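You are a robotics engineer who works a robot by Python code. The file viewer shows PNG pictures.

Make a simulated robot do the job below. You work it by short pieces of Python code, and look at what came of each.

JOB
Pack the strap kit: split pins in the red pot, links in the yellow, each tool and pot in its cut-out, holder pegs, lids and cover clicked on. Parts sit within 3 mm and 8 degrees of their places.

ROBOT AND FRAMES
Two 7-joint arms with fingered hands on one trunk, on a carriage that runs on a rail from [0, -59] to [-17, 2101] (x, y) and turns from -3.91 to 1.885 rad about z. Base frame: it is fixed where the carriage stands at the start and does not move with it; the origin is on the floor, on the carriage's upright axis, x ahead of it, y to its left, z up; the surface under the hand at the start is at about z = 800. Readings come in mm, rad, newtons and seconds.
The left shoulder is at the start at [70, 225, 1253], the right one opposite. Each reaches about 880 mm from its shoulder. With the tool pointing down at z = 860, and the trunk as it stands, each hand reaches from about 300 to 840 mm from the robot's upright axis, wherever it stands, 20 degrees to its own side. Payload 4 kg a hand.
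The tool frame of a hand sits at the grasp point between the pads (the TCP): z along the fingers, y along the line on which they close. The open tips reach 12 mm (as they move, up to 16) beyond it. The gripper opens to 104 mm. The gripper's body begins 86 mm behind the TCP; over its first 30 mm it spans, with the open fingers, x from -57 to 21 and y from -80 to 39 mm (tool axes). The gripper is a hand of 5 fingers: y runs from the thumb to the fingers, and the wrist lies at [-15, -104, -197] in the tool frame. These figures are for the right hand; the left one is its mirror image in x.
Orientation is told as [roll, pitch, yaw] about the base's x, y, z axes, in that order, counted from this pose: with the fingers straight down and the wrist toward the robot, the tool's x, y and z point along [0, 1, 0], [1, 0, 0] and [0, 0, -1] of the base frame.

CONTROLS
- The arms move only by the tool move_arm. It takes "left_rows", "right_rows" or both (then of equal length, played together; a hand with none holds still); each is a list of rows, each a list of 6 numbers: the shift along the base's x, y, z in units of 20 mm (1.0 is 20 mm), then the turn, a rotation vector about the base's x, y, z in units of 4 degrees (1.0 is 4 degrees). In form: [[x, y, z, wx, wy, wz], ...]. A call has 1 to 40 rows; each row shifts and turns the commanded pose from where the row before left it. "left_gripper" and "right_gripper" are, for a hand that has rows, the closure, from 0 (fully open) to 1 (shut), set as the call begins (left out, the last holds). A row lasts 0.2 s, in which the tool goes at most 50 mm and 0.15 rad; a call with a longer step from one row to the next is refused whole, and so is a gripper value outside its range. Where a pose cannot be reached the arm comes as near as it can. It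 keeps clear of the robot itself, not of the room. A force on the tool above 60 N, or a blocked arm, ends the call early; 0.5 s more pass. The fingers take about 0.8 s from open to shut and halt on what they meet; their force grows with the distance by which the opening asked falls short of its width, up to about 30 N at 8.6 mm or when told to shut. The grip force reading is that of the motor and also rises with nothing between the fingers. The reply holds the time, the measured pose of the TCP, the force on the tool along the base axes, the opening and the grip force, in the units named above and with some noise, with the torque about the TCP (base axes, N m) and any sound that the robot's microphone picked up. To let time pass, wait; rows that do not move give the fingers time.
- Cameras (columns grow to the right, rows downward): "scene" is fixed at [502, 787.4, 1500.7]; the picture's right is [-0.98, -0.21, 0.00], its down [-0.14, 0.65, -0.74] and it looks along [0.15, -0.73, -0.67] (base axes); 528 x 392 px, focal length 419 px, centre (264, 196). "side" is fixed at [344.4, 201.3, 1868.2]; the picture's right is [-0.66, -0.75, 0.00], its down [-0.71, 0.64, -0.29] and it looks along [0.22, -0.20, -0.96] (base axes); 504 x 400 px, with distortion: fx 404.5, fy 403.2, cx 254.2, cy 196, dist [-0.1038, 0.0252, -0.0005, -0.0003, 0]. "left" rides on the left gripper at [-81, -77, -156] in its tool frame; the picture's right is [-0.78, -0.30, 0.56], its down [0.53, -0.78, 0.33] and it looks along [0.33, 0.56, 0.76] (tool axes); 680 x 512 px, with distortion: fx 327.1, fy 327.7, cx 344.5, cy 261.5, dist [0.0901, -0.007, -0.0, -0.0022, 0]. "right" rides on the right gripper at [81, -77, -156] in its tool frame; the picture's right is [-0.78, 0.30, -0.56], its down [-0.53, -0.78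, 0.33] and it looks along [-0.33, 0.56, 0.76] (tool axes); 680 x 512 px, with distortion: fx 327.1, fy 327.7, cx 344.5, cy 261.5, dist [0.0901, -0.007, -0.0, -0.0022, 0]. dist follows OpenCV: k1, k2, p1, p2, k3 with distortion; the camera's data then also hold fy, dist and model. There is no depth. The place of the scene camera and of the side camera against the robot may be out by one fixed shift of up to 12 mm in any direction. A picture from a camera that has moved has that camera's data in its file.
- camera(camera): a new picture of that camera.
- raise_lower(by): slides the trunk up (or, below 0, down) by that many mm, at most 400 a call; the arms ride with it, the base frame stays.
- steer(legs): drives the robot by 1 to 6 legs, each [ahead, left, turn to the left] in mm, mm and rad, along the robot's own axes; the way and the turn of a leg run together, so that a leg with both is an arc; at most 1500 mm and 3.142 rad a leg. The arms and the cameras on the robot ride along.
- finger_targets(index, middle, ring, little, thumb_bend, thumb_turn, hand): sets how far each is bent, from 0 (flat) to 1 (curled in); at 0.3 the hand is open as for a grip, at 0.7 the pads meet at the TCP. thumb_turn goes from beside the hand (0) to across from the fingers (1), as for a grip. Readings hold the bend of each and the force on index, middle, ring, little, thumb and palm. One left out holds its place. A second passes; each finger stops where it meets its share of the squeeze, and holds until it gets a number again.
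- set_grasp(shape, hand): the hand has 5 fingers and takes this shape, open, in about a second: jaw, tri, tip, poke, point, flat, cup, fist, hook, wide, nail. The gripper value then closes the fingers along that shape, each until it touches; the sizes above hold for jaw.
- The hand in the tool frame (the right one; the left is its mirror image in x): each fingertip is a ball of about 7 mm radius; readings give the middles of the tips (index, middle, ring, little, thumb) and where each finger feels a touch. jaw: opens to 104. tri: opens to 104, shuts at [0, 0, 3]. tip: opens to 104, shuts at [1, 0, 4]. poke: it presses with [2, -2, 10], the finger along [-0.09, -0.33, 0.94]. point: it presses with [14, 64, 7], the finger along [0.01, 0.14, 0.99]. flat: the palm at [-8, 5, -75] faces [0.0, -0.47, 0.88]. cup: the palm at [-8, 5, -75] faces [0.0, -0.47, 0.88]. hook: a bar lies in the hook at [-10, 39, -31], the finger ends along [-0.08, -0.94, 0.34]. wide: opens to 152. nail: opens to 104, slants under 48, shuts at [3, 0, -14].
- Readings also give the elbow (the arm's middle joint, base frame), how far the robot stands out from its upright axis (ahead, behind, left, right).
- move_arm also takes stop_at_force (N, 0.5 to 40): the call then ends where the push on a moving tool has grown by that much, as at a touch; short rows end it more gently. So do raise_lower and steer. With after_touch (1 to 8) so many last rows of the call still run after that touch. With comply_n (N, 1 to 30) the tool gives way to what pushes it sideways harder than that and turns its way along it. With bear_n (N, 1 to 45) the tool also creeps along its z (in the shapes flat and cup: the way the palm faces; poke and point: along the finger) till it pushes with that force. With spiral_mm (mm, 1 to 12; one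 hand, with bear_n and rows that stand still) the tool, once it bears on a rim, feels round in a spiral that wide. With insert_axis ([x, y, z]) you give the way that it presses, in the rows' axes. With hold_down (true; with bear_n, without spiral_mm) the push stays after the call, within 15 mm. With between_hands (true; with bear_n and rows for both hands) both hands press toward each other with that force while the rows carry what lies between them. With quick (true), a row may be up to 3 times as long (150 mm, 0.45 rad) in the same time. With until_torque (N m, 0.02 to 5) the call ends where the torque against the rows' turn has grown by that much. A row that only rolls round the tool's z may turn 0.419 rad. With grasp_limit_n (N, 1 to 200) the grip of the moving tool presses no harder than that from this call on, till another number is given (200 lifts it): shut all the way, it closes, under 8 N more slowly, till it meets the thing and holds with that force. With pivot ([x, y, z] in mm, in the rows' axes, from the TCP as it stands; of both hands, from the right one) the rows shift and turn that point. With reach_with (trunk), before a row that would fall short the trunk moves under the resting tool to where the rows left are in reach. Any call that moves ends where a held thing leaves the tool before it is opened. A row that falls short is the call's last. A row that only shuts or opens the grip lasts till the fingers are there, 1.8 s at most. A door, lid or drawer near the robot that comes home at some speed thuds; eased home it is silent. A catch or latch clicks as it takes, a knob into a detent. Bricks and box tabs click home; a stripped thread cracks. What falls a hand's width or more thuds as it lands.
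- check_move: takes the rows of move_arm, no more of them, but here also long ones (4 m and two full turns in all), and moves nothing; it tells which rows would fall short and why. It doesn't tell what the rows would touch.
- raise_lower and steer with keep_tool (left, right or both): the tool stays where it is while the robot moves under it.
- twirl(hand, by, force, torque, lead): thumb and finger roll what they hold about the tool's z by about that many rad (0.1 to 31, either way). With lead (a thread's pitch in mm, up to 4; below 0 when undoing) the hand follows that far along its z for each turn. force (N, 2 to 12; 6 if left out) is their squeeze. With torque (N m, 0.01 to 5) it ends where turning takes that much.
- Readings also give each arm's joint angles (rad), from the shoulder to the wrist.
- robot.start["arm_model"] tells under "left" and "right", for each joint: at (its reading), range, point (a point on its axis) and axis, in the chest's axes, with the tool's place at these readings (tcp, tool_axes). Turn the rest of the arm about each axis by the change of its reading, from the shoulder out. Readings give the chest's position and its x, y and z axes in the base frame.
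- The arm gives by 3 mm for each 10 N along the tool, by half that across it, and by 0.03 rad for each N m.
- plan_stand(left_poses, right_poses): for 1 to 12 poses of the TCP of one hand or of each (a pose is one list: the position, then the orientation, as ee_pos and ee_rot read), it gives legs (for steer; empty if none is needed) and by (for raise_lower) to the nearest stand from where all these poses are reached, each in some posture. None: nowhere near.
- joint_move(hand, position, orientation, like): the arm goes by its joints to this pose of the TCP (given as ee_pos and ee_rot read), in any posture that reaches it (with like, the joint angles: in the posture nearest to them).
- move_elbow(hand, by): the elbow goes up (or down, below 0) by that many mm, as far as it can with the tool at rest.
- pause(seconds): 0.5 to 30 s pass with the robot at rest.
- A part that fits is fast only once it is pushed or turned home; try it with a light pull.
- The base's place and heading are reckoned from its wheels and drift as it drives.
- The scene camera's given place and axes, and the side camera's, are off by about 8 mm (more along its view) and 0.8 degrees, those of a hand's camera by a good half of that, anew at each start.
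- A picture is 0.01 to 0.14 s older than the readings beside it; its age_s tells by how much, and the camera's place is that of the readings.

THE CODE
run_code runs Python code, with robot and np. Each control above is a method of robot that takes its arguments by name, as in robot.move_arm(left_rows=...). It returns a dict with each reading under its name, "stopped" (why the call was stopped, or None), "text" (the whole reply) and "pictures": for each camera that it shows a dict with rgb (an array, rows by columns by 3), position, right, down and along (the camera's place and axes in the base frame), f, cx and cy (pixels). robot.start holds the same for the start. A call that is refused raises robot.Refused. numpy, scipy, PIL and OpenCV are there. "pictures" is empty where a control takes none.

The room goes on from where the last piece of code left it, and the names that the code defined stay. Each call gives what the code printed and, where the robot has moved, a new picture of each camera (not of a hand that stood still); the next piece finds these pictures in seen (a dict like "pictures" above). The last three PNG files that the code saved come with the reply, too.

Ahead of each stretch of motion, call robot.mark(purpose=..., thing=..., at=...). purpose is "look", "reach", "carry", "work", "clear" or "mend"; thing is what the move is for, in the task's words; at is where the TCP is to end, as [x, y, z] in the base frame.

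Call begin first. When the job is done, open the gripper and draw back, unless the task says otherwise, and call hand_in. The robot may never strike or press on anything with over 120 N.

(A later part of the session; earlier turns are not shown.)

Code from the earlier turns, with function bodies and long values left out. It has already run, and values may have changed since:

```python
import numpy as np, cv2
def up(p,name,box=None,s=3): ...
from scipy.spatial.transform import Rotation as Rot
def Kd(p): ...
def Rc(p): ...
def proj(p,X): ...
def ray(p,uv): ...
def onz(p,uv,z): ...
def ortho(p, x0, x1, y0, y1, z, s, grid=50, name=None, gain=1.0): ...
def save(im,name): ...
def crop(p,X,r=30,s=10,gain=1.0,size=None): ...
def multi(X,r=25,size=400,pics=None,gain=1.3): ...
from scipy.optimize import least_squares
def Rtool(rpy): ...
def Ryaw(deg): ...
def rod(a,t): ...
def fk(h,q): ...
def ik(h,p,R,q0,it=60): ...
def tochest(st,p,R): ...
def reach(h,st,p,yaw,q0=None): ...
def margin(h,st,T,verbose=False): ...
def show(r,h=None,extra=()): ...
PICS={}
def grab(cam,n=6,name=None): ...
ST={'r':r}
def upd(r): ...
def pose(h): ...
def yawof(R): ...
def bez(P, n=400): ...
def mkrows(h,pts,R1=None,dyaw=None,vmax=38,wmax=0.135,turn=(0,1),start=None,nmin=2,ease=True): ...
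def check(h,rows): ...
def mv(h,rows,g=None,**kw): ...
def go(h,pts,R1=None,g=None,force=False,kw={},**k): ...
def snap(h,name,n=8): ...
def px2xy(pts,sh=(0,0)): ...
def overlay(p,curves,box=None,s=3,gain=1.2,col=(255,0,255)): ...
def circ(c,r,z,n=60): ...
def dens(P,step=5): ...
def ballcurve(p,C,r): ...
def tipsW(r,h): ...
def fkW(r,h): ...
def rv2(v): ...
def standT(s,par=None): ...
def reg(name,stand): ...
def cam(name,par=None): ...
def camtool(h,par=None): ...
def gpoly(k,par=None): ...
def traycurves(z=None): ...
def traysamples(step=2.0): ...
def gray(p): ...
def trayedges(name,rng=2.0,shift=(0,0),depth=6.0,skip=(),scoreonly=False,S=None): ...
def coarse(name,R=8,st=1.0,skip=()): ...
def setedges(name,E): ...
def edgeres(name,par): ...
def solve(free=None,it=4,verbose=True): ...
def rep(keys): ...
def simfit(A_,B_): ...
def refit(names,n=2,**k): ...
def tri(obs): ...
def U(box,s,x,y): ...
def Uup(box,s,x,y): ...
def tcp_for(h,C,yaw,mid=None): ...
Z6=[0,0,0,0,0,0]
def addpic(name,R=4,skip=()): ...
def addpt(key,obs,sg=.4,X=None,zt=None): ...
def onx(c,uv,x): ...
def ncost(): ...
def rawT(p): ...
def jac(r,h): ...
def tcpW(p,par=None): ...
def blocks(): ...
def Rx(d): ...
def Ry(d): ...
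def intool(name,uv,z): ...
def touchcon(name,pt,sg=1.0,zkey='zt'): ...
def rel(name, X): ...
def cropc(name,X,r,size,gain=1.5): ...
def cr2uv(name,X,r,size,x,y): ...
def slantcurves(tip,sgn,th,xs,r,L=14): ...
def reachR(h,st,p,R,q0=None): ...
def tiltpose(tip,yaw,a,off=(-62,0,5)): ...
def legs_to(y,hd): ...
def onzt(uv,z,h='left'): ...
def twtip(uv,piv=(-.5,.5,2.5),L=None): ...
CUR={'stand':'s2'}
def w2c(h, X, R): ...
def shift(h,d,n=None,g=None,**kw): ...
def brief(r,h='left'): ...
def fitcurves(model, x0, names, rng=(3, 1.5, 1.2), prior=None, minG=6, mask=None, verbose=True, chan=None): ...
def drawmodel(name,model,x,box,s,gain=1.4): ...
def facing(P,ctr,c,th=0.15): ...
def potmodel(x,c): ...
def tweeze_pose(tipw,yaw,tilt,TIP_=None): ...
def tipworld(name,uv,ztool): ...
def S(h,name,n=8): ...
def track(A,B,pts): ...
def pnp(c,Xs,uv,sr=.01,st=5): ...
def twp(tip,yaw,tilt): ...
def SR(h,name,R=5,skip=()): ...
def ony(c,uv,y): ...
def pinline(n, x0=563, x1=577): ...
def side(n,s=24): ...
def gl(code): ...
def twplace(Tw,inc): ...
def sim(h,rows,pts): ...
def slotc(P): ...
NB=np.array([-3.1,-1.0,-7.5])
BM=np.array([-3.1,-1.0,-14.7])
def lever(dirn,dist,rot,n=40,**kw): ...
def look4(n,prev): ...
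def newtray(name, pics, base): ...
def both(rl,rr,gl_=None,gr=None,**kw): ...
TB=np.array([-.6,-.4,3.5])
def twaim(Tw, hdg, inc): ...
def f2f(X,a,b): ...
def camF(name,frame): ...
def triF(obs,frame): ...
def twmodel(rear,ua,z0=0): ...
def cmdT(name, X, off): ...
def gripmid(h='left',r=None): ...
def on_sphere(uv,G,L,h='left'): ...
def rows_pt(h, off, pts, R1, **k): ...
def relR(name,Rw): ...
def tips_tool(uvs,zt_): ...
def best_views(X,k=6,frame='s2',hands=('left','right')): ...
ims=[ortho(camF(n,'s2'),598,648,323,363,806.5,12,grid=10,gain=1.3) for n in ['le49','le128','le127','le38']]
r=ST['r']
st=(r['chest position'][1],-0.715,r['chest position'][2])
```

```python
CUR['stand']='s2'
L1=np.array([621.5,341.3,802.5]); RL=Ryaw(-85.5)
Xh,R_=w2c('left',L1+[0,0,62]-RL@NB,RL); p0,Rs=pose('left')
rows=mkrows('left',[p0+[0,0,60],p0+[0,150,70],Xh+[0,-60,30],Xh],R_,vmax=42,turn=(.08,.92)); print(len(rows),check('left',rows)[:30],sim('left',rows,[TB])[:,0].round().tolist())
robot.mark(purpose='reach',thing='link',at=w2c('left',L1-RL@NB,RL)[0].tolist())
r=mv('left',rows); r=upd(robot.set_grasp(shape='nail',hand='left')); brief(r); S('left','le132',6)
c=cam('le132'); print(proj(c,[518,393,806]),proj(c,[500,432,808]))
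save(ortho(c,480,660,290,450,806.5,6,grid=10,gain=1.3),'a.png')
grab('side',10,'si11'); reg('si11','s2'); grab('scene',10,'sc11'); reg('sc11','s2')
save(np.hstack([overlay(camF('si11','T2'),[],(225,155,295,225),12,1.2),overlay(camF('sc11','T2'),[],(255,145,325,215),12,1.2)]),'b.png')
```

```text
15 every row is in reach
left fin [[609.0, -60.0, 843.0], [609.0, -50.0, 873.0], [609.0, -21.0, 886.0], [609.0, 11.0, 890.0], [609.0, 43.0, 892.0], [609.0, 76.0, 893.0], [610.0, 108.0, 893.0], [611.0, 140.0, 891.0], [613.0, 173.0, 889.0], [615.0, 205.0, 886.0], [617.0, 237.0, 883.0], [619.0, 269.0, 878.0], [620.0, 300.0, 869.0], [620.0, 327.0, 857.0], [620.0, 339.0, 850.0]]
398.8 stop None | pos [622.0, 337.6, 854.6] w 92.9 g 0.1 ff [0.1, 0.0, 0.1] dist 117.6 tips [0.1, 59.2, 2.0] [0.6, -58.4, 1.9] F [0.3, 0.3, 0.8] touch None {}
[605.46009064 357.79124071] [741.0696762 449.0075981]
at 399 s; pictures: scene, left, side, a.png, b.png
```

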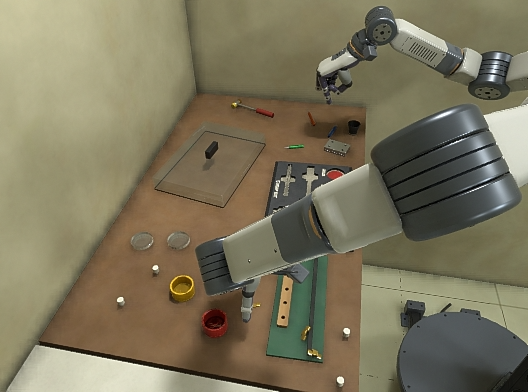

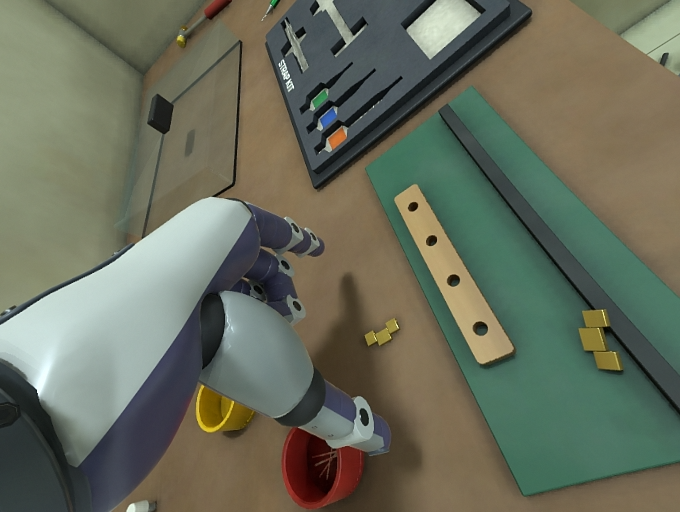

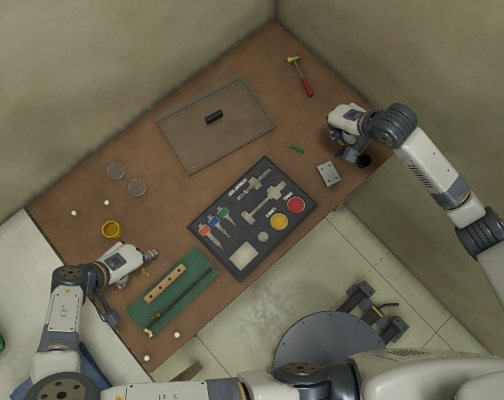

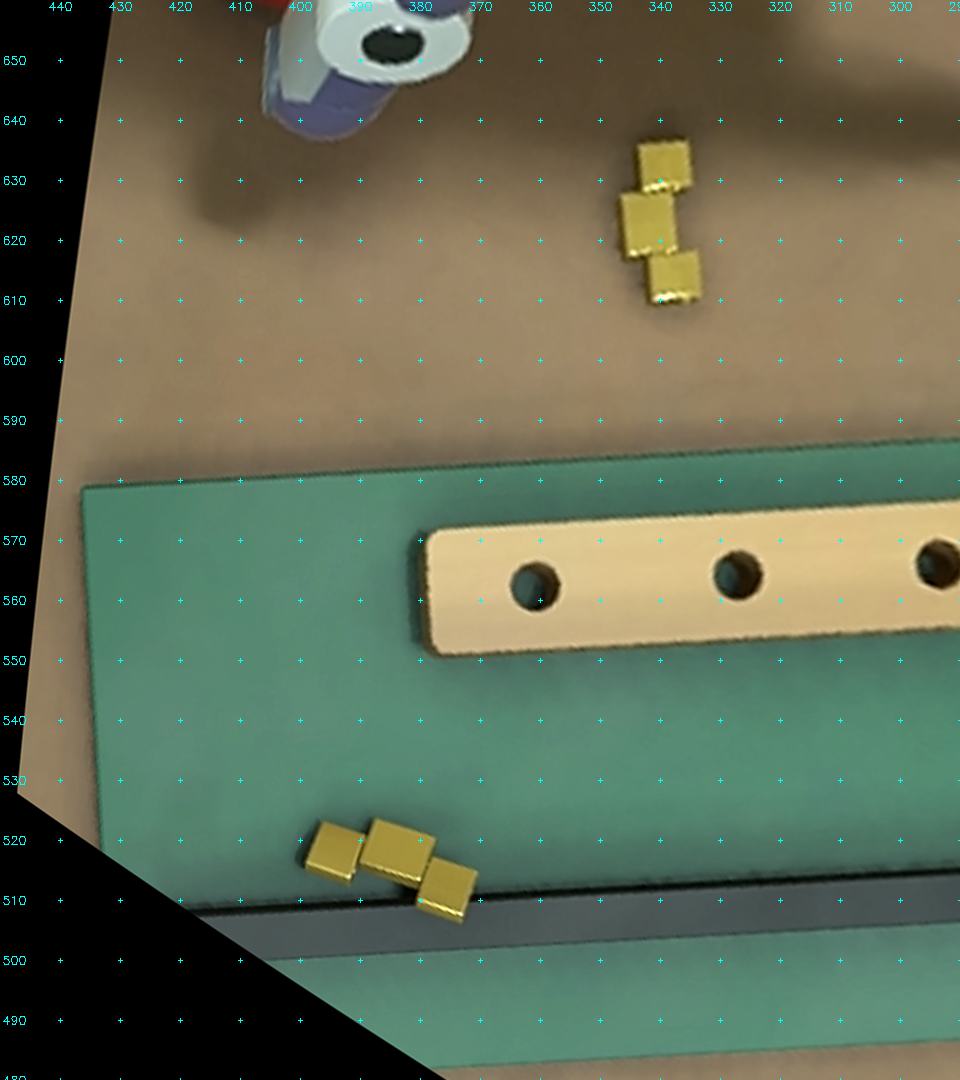

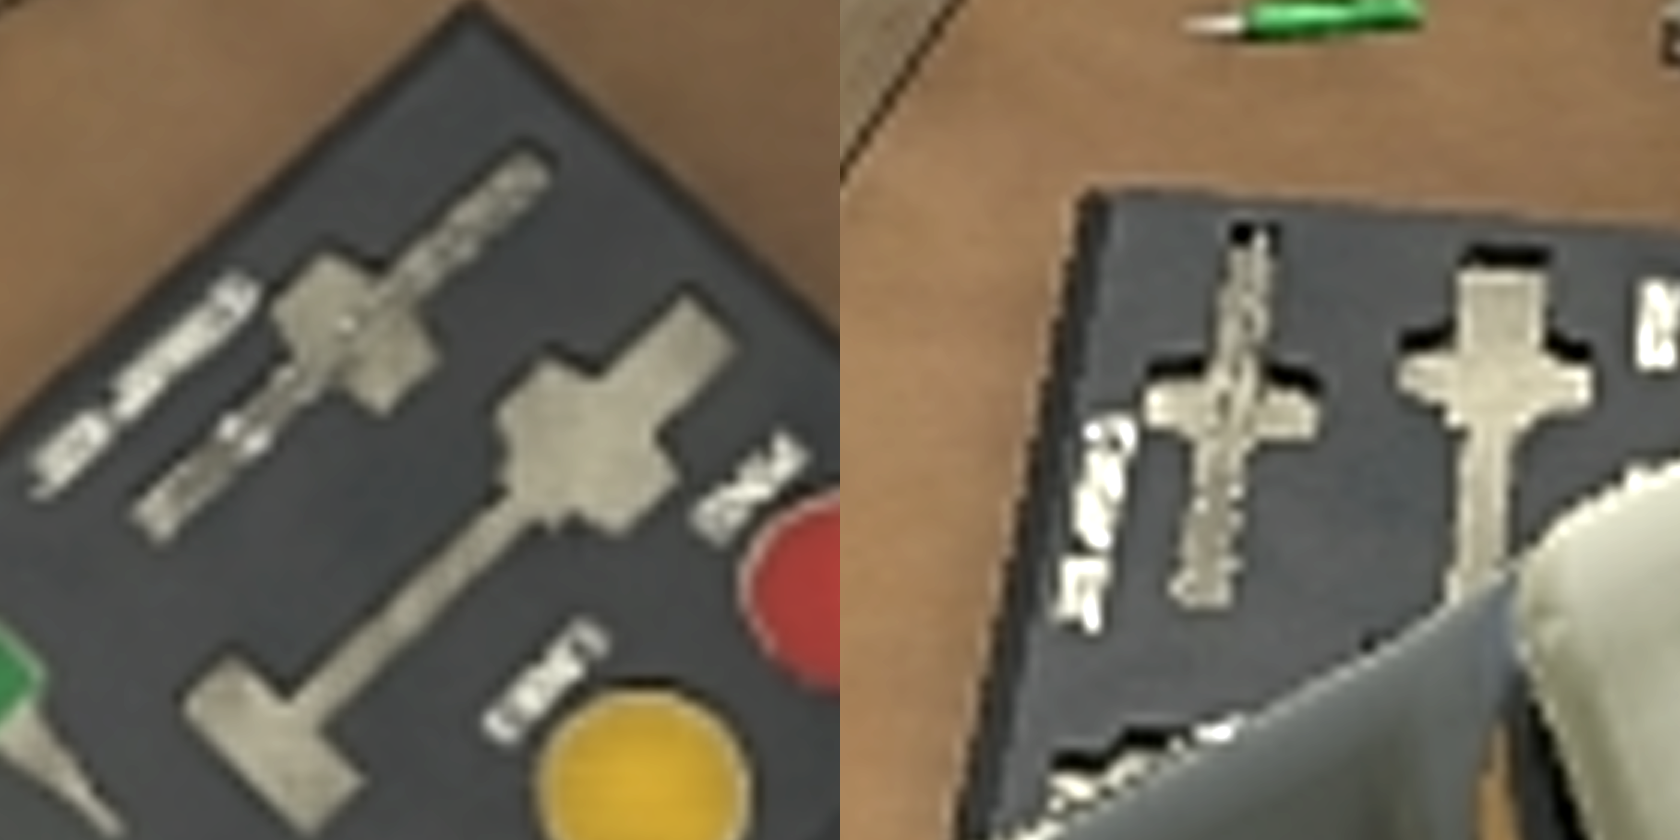

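```python
L1=np.array([622.7,341.6,802.5])
p0,Rs=pose('left'); p1=cmdT('le132',L1+[0,0,5],NB); print(p0,p1)
w=np.array([.08,.14,.22,.26,.2,.1]); rows=[list(np.r_[(p1-p0)*x/20,0,0,0]) for x in w]
r=mv('left',rows,1-19/104); brief(r); S('left','le133',6)
t,R=tcpW(PICS['le133']); G=gripmid(); print(t+R@G,G); c=cam('le133')
Gw=t+R@G
save(np.hstack([overlay(c,[[[Gw[0],Gw[1],806.5]]],(280,250,400,370),7,1.5),cv2.resize(ortho(c,598,648,316,366,806.5,12,grid=10,gain=1.3),(840,840))]),'a.png')
```

```text
[622.  337.6 854.6] [621.86507626 338.37589411 797.39187479]
400.5 stop None | pos [622.0, 340.8, 795.9] w 23.8 g 1.1 ff [0.0, 0.0, 0.1] dist 39.4 tips [-1.9, 18.1, -13.5] [-2.1, -21.3, -14.3] F [0.8, 0.3, 0.4] touch None {}
[624.30596083 344.04111458 812.74841245] [ -2.   -1.6 -13.9]
at 401 s; pictures: scene, left, side, a.png
```

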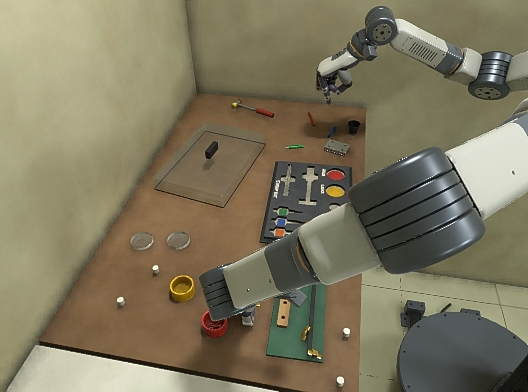

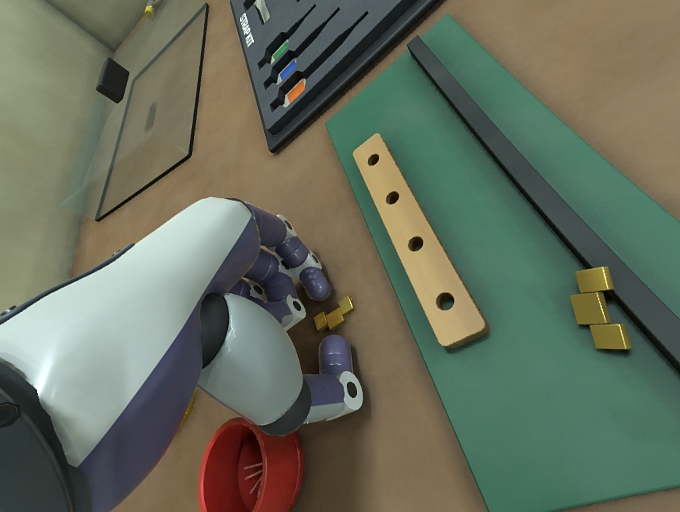

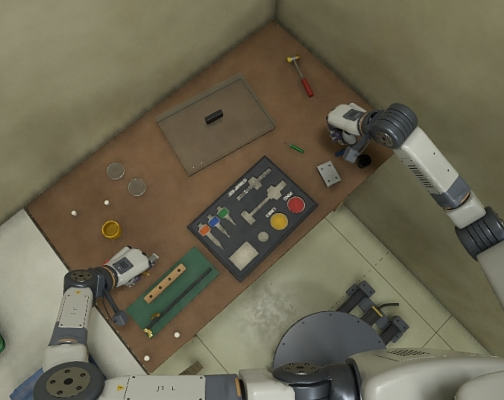

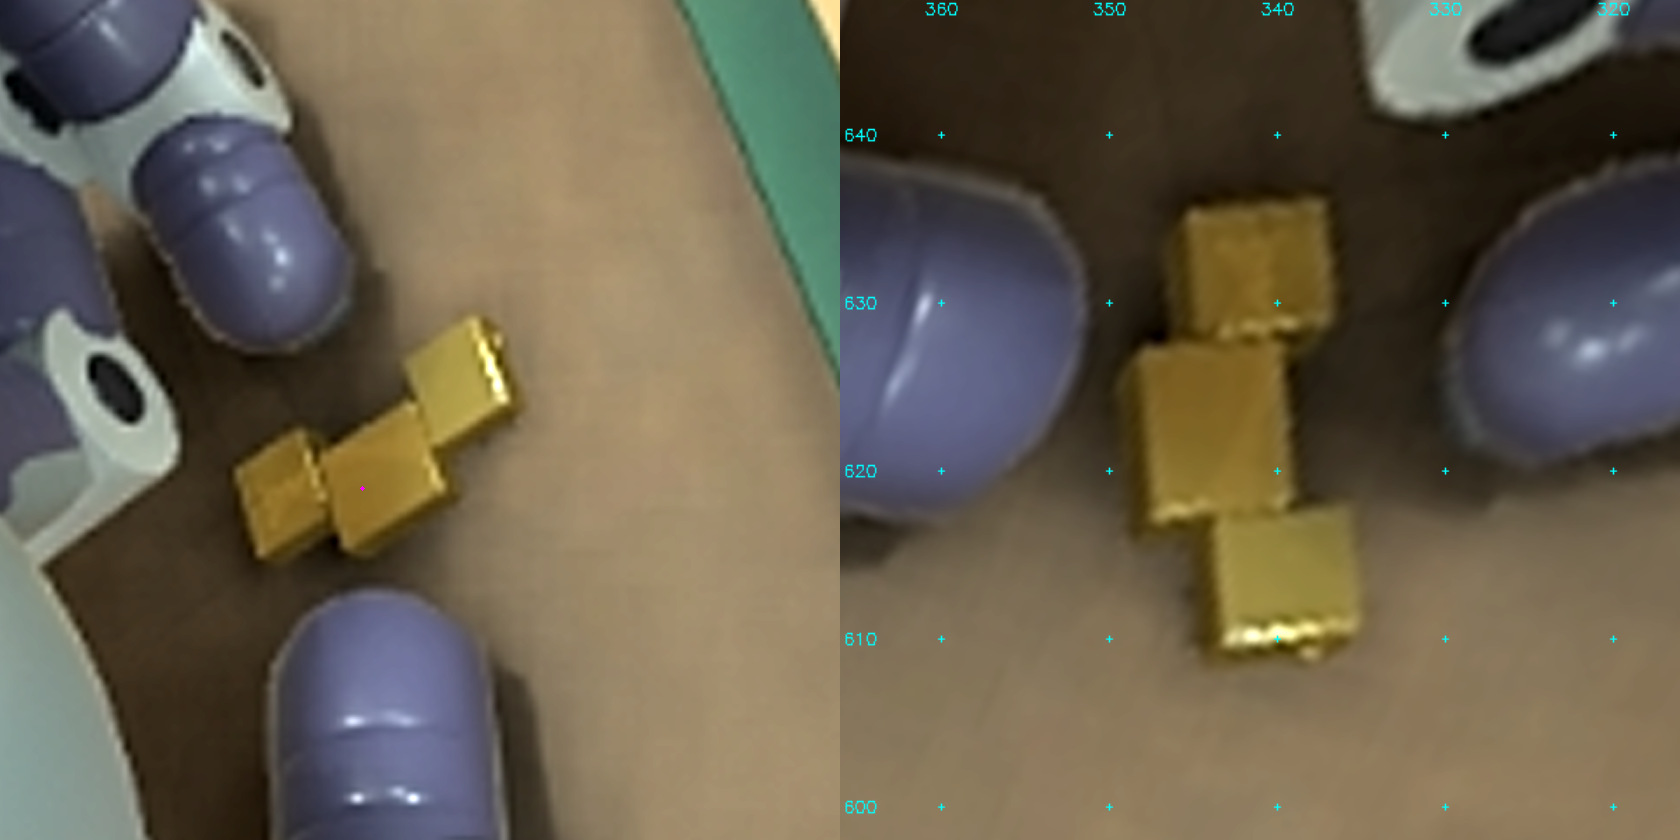

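```python
r=mv('left',[[-.03,-.03,-.08,0,0,0],Z6,Z6],bear_n=3); brief(r)
r=mv('left',[Z6],1.0,grasp_limit_n=5,bear_n=3); brief(r)
p0,_=pose('left'); robot.mark(purpose='carry',thing='link',at=(p0+[0,0,24]).tolist())
r=mv('left',[[0,0,.4,0,0,0]]*3); brief(r); S('left','le134',4)
save(overlay(cam('le134'),[],(270,250,400,380),7,1.5),'a.png')
```

```text
401.4 stop None | pos [621.1, 339.1, 791.9] w 21.3 g 0.9 ff [3.6, 0.1, 0.0] dist 35.3 tips [-3.2, 15.9, -13.6] [-1.7, -19.3, -14.8] F [0.29, -0.53, 1.48] touch [[-6.1, 15.0, -6.6], None, None, None, None] {}
402.3 stop None | pos [620.4, 339.3, 792.3] w 11.6 g 5.1 ff [0.4, 0.1, 0.1] dist 23.8 tips [-3.9, 10.4, -14.6] [-2.7, -13.2, -17.6] F [-0.2, 0.5, 0.4] touch [[-7.6, 13.1, -8.2], None, None, None, None] {}
403.4 stop None | pos [620.6, 340.3, 814.8] w 4.3 g 4.9 ff [3.6, 0.1, 3.7] dist 20.5 tips [-4.0, 8.0, -13.6] [-1.7, -12.3, -15.0] F [-0.5, -0.2, 0.0] touch [[-0.3, 1.6, -7.9], None, None, None, [-1.0, -6.3, -8.6]] {}
at 403 s; pictures: scene, left, side, a.png
```

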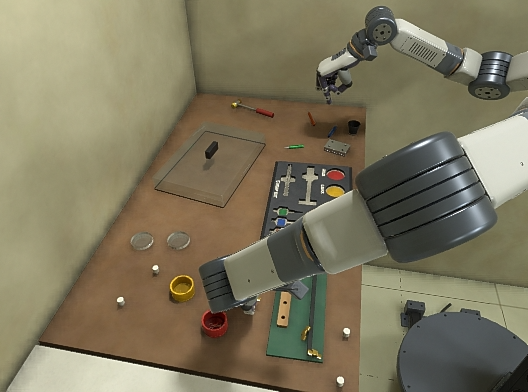

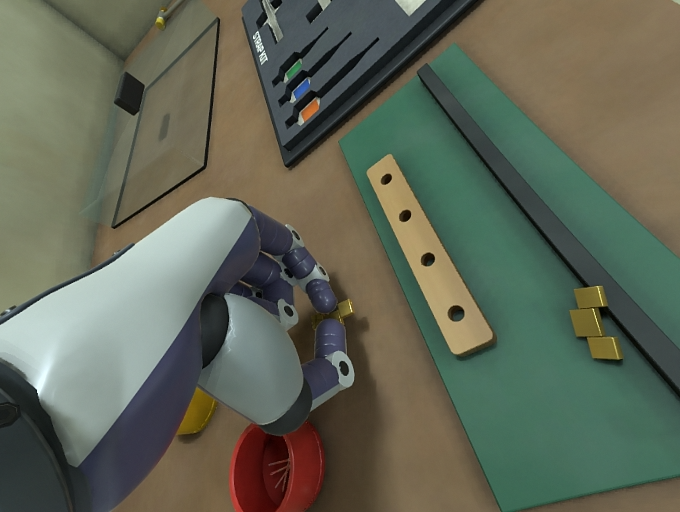

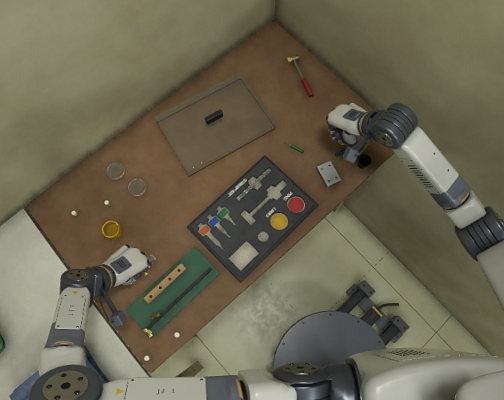

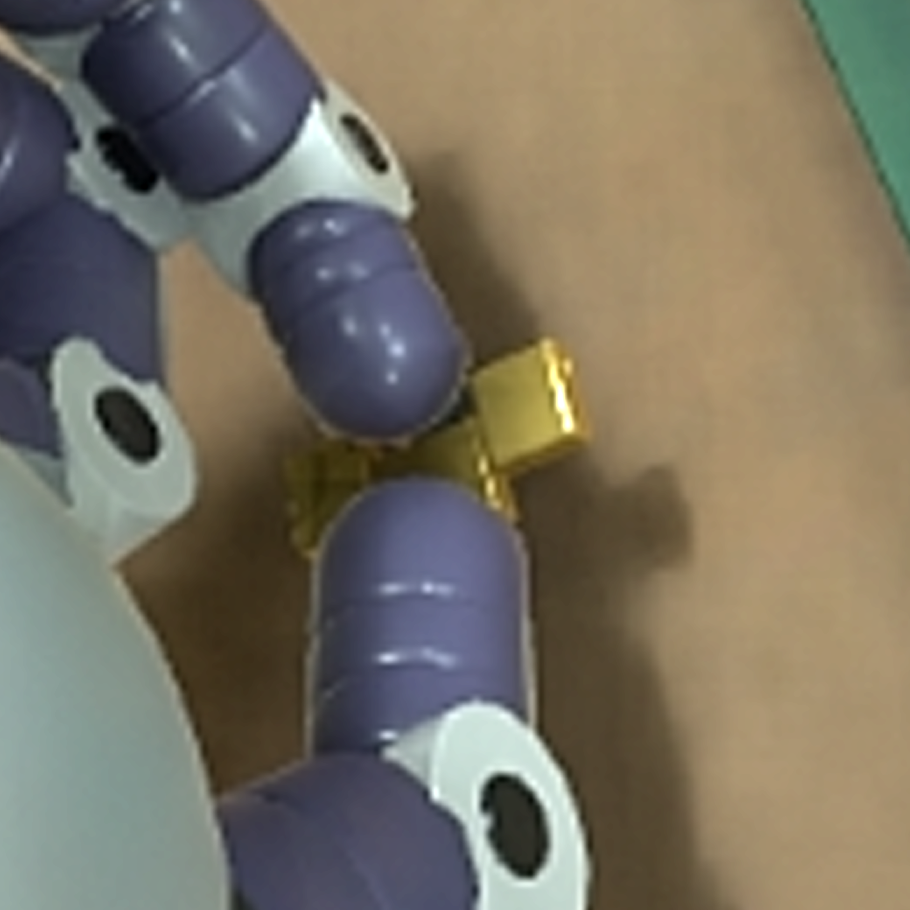

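```python
LK=np.array([-1.5,-1.5,-7.0])   # link's middle in the tool
RY=Ryaw(-72); X,R_=w2c('left',np.array([766.3,337.3,832.])-RY@LK,RY); p0,Rs=pose('left')
rows=mkrows('left',[p0+[10,0,40],X+[-15,0,40],X],R_,vmax=30); print(len(rows),check('left',rows)[:30],sim('left',rows,[LK])[:,0].round().tolist())
robot.mark(purpose='carry',thing='link',at=X.tolist())
r=mv('left',rows); brief(r); S('left','le135',4)
t,R=tcpW(PICS['le135']); c=cam('le135'); W=t+R@LK; print(W)
save(overlay(c,[circ([766.3,337.3],20.3,827),[[W[0],W[1],827]]],(250,230,420,400),6,1.5),'a.png')
```

```text
8 every row is in reach
left fin [[622.0, 342.0, 834.0], [637.0, 341.0, 854.0], [664.0, 340.0, 862.0], [692.0, 338.0, 865.0], [720.0, 337.0, 865.0], [747.0, 335.0, 856.0], [760.0, 335.0, 838.0], [763.0, 335.0, 828.0]]
406.1 stop None | pos [766.2, 333.3, 823.9] w 4.3 g 5.1 ff [3.7, 0.0, 3.8] dist 20.8 tips [-4.0, 8.0, -13.6] [-2.9, -12.8, -14.5] F [0.4, 0.0, -0.1] touch [[0.2, 1.9, -8.0], None, None, None, [0.7, -6.4, -7.7]] {}
[767.55315021 336.94102432 834.54817221]
at 406 s; pictures: scene, left, side, a.png
```

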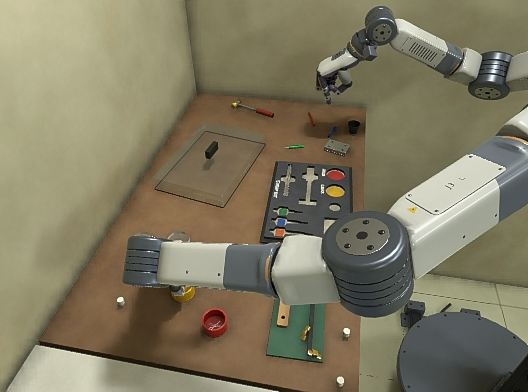

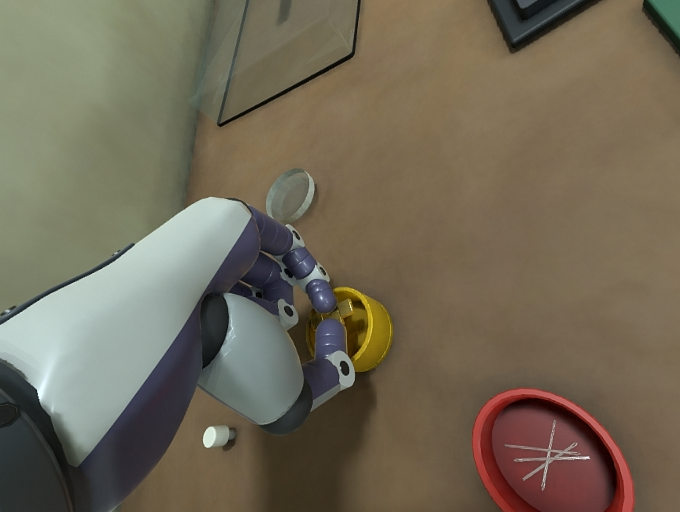

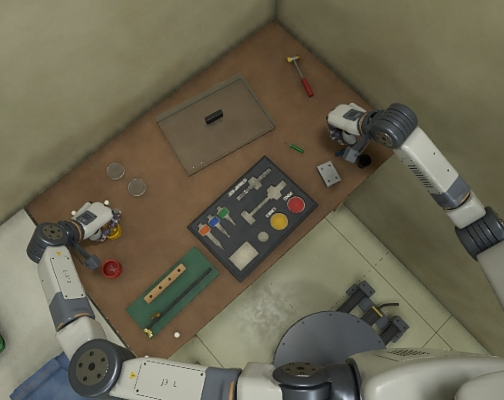

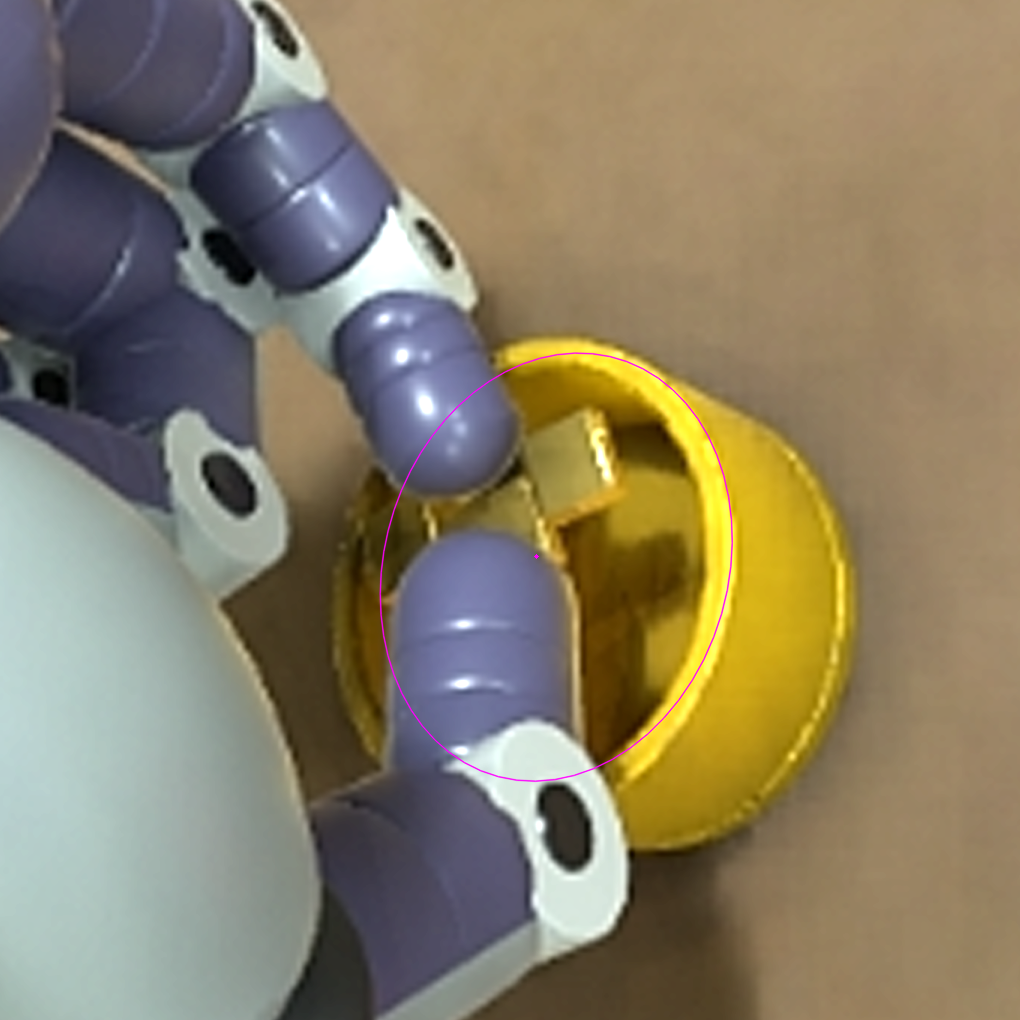

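```python
r=shift('left',[1,1.5,-6.5],n=2,stop_at_force=2); brief(r)
robot.mark(purpose='clear',thing='link',at=(pose('left')[0]+[0,0,25]).tolist())
r=mv('left',[Z6],1-19/104); brief(r); S('left','le136',4)
save(overlay(cam('le136'),[],(250,230,420,400),5,1.5),'a.png')
ims=[ortho(cam(n),490,540,362,412,z,10,grid=10,gain=1.4) for n,z in [('le132',810),('le133',810),('le134',810)]]
save(np.hstack(ims),'b.png')
save(np.hstack([overlay(cam(n),[],(u-45,v-50,u+45,v+50),6.5,1.5) for n,u,v in [('le132',602,340),('le133',600,310),('le134',596,323)]]),'c.png')
```

```text
407.2 stop None | pos [766.6, 334.3, 817.2] w 4.4 g 5.2 ff [5.2, 0.1, 4.0] dist 19.0 tips [-4.0, 6.1, -12.7] [-2.9, -12.8, -14.5] F [-0.9, 0.2, 0.5] touch [[-1.0, 6.1, -9.0], None, None, None, [2.1, -5.5, -7.5]] {}
408.7 stop None | pos [766.5, 334.2, 816.8] w 20.7 g 0.1 ff [0.0, 0.1, 0.6] dist 30.8 tips [-3.0, 16.2, -15.2] [-2.9, -14.6, -16.7] F [-0.12, 0.01, 1.51] touch [None, None, None, None, [-4.0, -16.4, -8.5]] {}
at 409 s; pictures: scene, left, side, a.png, b.png, c.png
```

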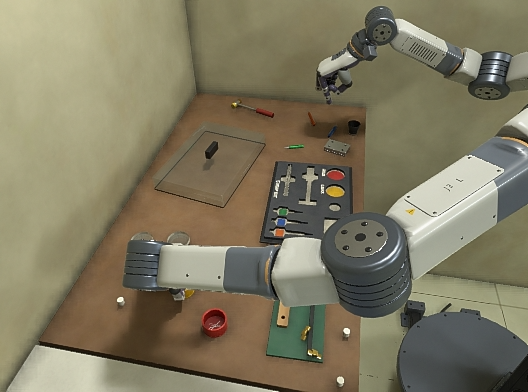

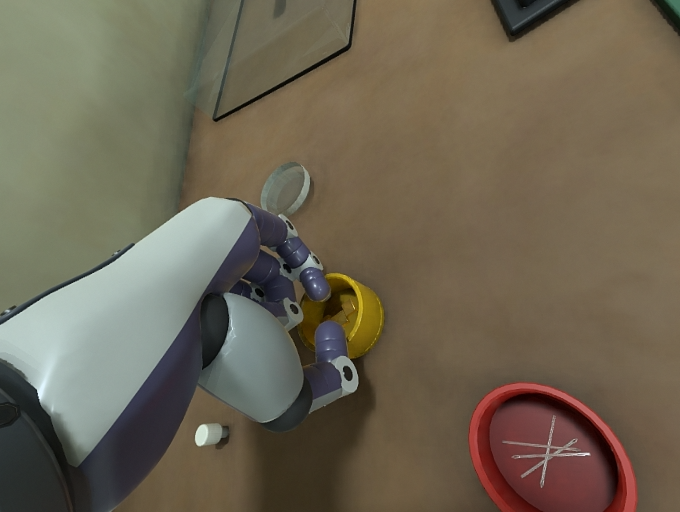

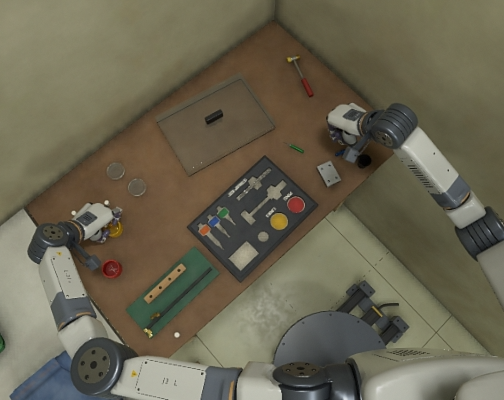

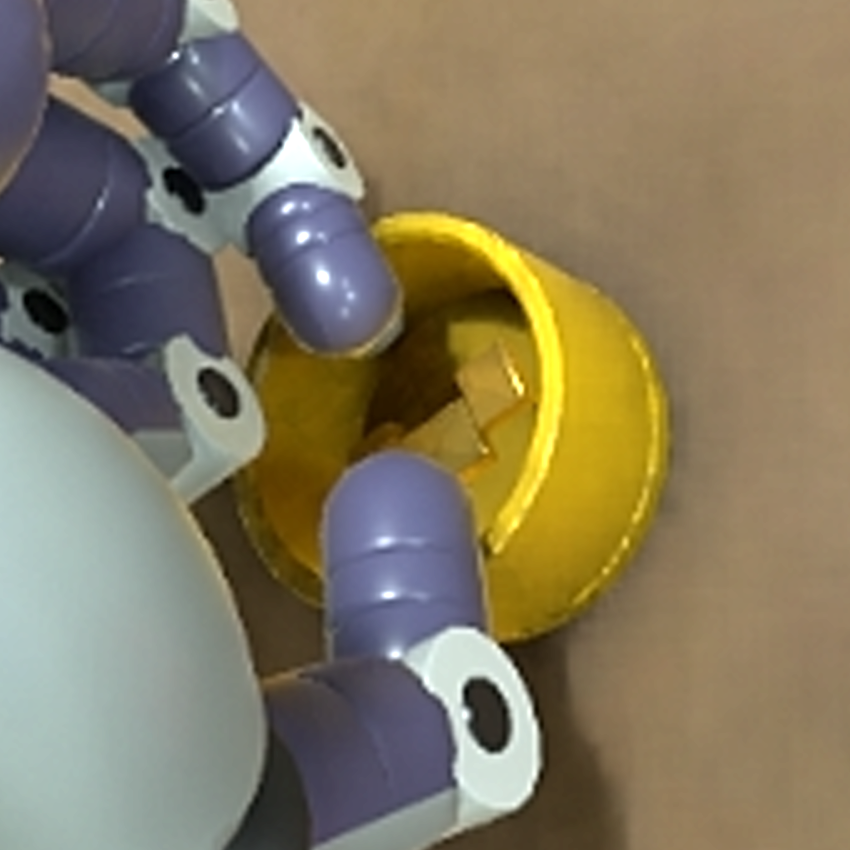

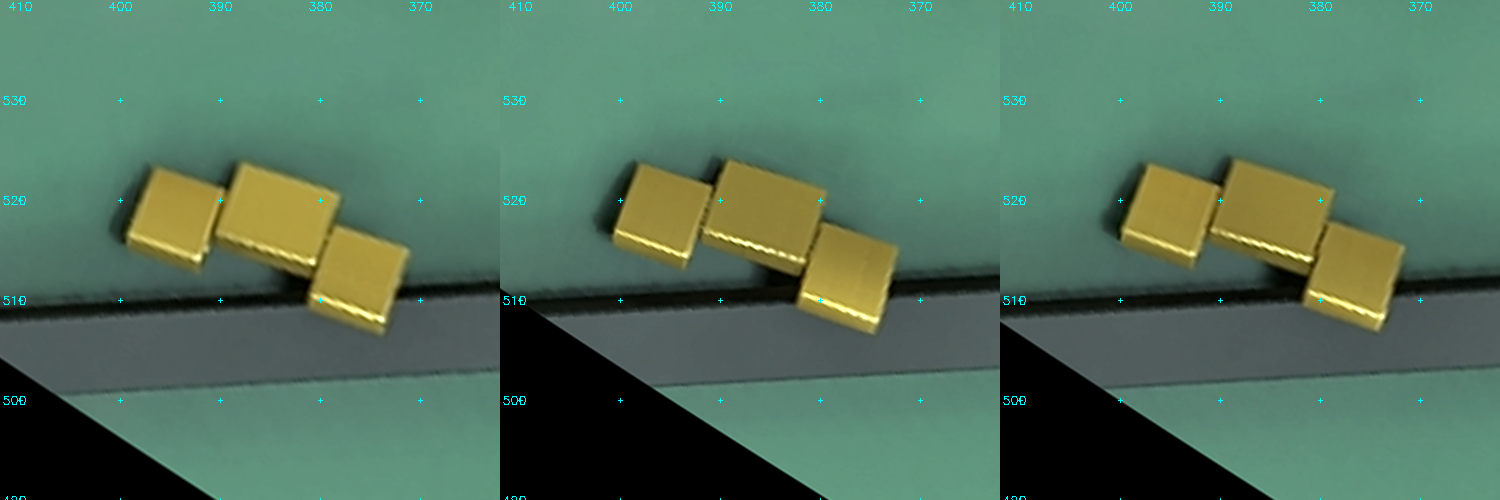

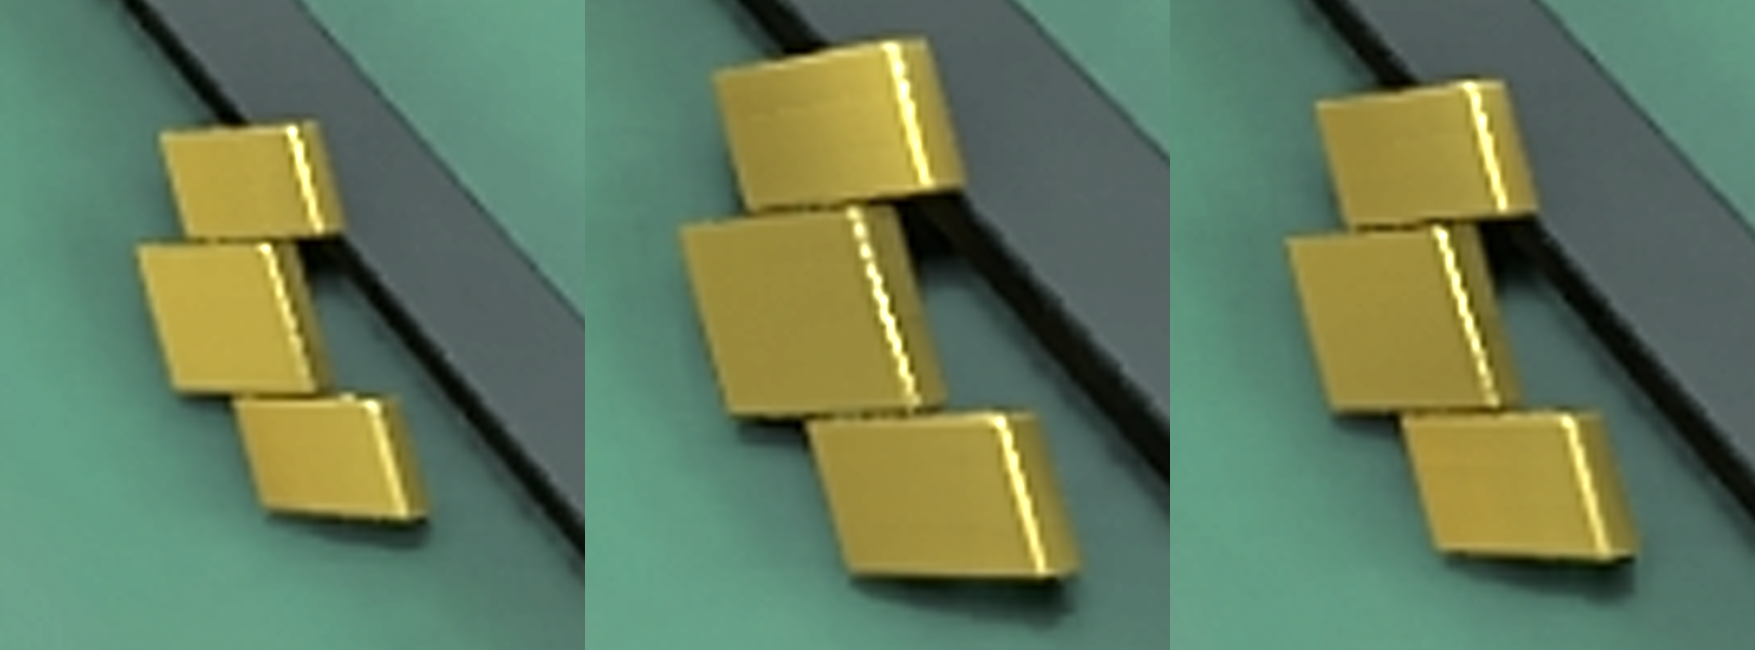

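```python
def linkpts(b=4.2,off=3.6):
    return np.array([[-13,b,0],[-13,-b,0],[-5.3,-b,0],[-5.3,b,0],[-5,b+off,0],[-5,-b+off,0],[5,-b+off,0],[5,b+off,0],[5.3,b,0],[5.3,-b,0],[13,-b,0],[13,b,0]],float)
px133=np.array([(713,73),(895,40),(928,188),(748,212),(680,228),(853,208),(913,406),(730,416),(806,420),(1002,416),(1043,574),(852,574)],float); px133=(px133-[585,0])/6.5+[555,260]
px132=np.array([(160,134),(295,125),(320,235),(186,240),(136,245),(267,243),(310,392),(174,389),(234,399),(376,398),(406,517),(265,508)],float)/6.5+[557,290]
px134=(np.array([(1315,102),(1472,83),(1503,213),(1346,232),(1285,238),(1437,227),(1489,408),(1332,410),(1402,418),(1567,415),(1604,559),(1437,549)],float)-[1170,0])/6.5+[551,273]
def fitlink(obs,x0):
    def W(x): return x[:3]+linkpts()@Rot.from_rotvec(x[3:6]).as_matrix().T
    def res(x):
        o=[]
        for i,(n,uv) in enumerate(obs.items()):
            sh=np.r_[x[6+2*i:8+2*i],0]; o+= [(proj(cam(n),W(x)+sh)-uv).ravel(),sh[:2]/.8*.5]
        return np.concatenate(o)
    s=least_squares(res,np.r_[x0,np.zeros(2*len(obs))]); print(s.x.round(2),np.abs(s.fun).mean()); return s.x[:3],Rot.from_rotvec(s.x[3:6]).as_matrix(),W(s.x)
# model is mirrored or not: try both signs
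for sg in (1,-1):
    R0_=np.c_[[.25,.97,0],[.8,-.2,-.55],np.cross([.25,.97,0],[.8,-.2,-.55])]; U_,_,Vt=np.linalg.svd(R0_); R0_=U_@Vt
    c2,R2,W2=fitlink({'le132':px132,'le133':px133,'le134':px134},np.r_[517,386,811,Rot.from_matrix(R0_).as_rotvec()]); break
print(R2.round(2)); print(W2.round(1))
# fence and mat heights from the far fence end / mat corner seen in three pictures
save(np.hstack([overlay(cam(n),[],(u-50,v-35,u+50,v+35),6,1.6) for n,u,v in [('le132',455,105),('le133',432,35),('le134',440,62)]]),'a.png')
```

```text
[ 5.1653e+02  3.8671e+02  8.1523e+02 -2.2400e+00 -1.5200e+00  7.2000e-01
 -3.3000e-01 -7.3000e-01  1.4000e-01  7.9000e-01  2.0000e-01 -6.0000e-02] 0.31856537702767773
[[ 0.3   0.76 -0.58]
 [ 0.93 -0.37 -0.  ]
 [-0.22 -0.54 -0.81]]
[[515.8 373.1 815.8]
 [509.5 376.2 820.3]
 [511.8 383.3 818.6]
 [518.1 380.2 814.1]
 [520.9 379.2 812.1]
 [514.6 382.3 816.6]
 [517.6 391.6 814.5]
 [523.9 388.5 809.9]
 [521.3 390.1 811.8]
 [514.9 393.2 816.4]
 [517.2 400.3 814.7]
 [523.6 397.3 810.2]]
at 409 s; pictures: a.png
```

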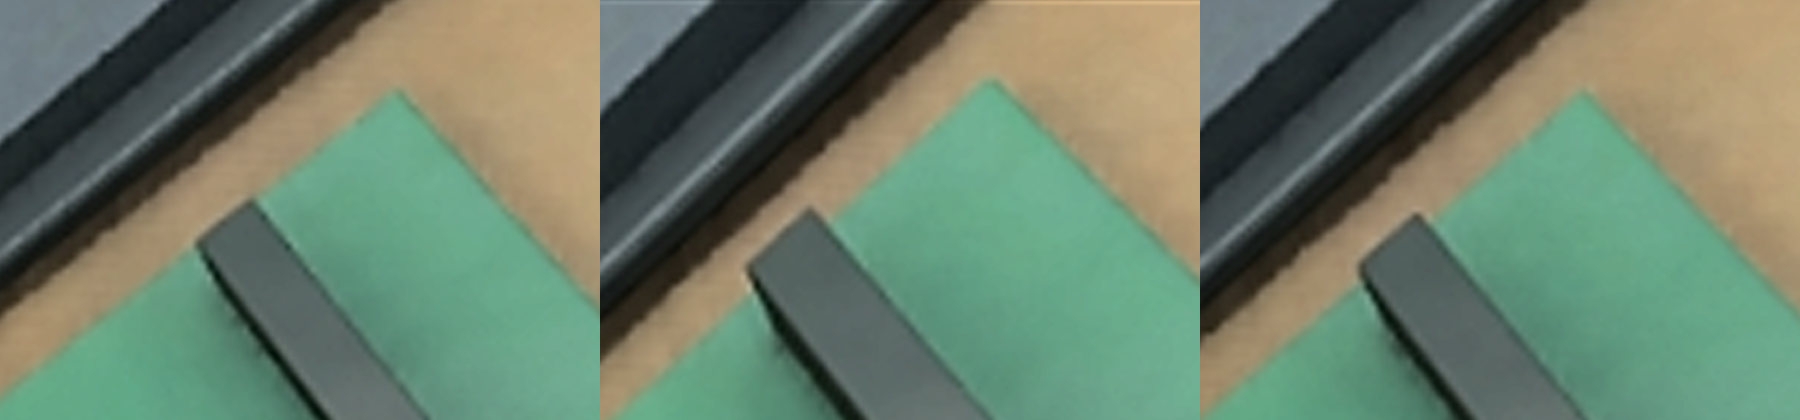

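```python
C2=np.array([513.0,378.2,818.6]); RL2=Ryaw(-24)@Rx(20); print(RL2.round(2))
Xh,R_=w2c('left',C2-RL2[:,2]*48-RL2@TB,RL2); p0,Rs=pose('left')
rows=mkrows('left',[p0+[0,0,50],p0+[-100,20,60],Xh+[40,0,14],Xh],R_,vmax=42,turn=(.1,.92)); print(len(rows),check('left',rows)[:30],sim('left',rows,[TB])[:,0].round().tolist())
Xg=w2c('left',C2-RL2@TB,RL2)[0]; print(check('left',rows+[list(np.r_[(Xg-Xh)/20,0,0,0])])[:200])
robot.mark(purpose='reach',thing='link',at=Xg.tolist())
r=mv('left',rows); r=upd(robot.set_grasp(shape='tip',hand='left')); brief(r); S('left','le137',6)
c=cam('le137'); print(proj(c,[518,386,812]),proj(c,[500,432,812]))
save(overlay(c,[W2[:4],W2[4:8],W2[8:]],(260,250,440,450),6,1.4),'a.png')
```

```text
[[ 0.41  0.86 -0.31]
 [ 0.91 -0.38  0.14]
 [ 0.   -0.34 -0.94]]
10 every row is in reach
left fin [[766.0, 334.0, 831.0], [753.0, 337.0, 857.0], [723.0, 343.0, 867.0], [691.0, 349.0, 871.0], [659.0, 355.0, 873.0], [627.0, 360.0, 874.0], [595.0, 365.0, 874.0], [563.0, 369.0, 872.0], [537.0, 370.0, 866.0], [524.0, 370.0, 861.0]]
every row is in reach
left fingertips at the last pose, as now bent (base frame): [[527.0, 367.0, 828.0], [527.0, 380.0, 869.0], [533.0, 395.0, 878.0], [538.0, 405.0, 883.0], [503.0, 377.0, 840.0]]
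412.1 stop None | pos [526.3, 371.8, 866.6] w 93.1 g 0.0 ff [0.0, 0.0, 0.0] dist 111.0 tips [0.5, 54.3, 4.0] [-1.1, -56.7, 1.6] F [0.6, 0.2, -0.5] touch None {}
[373.68876934 337.80817595] [358.66058858 403.8255911 ]
at 412 s; pictures: scene, left, side, a.png
```

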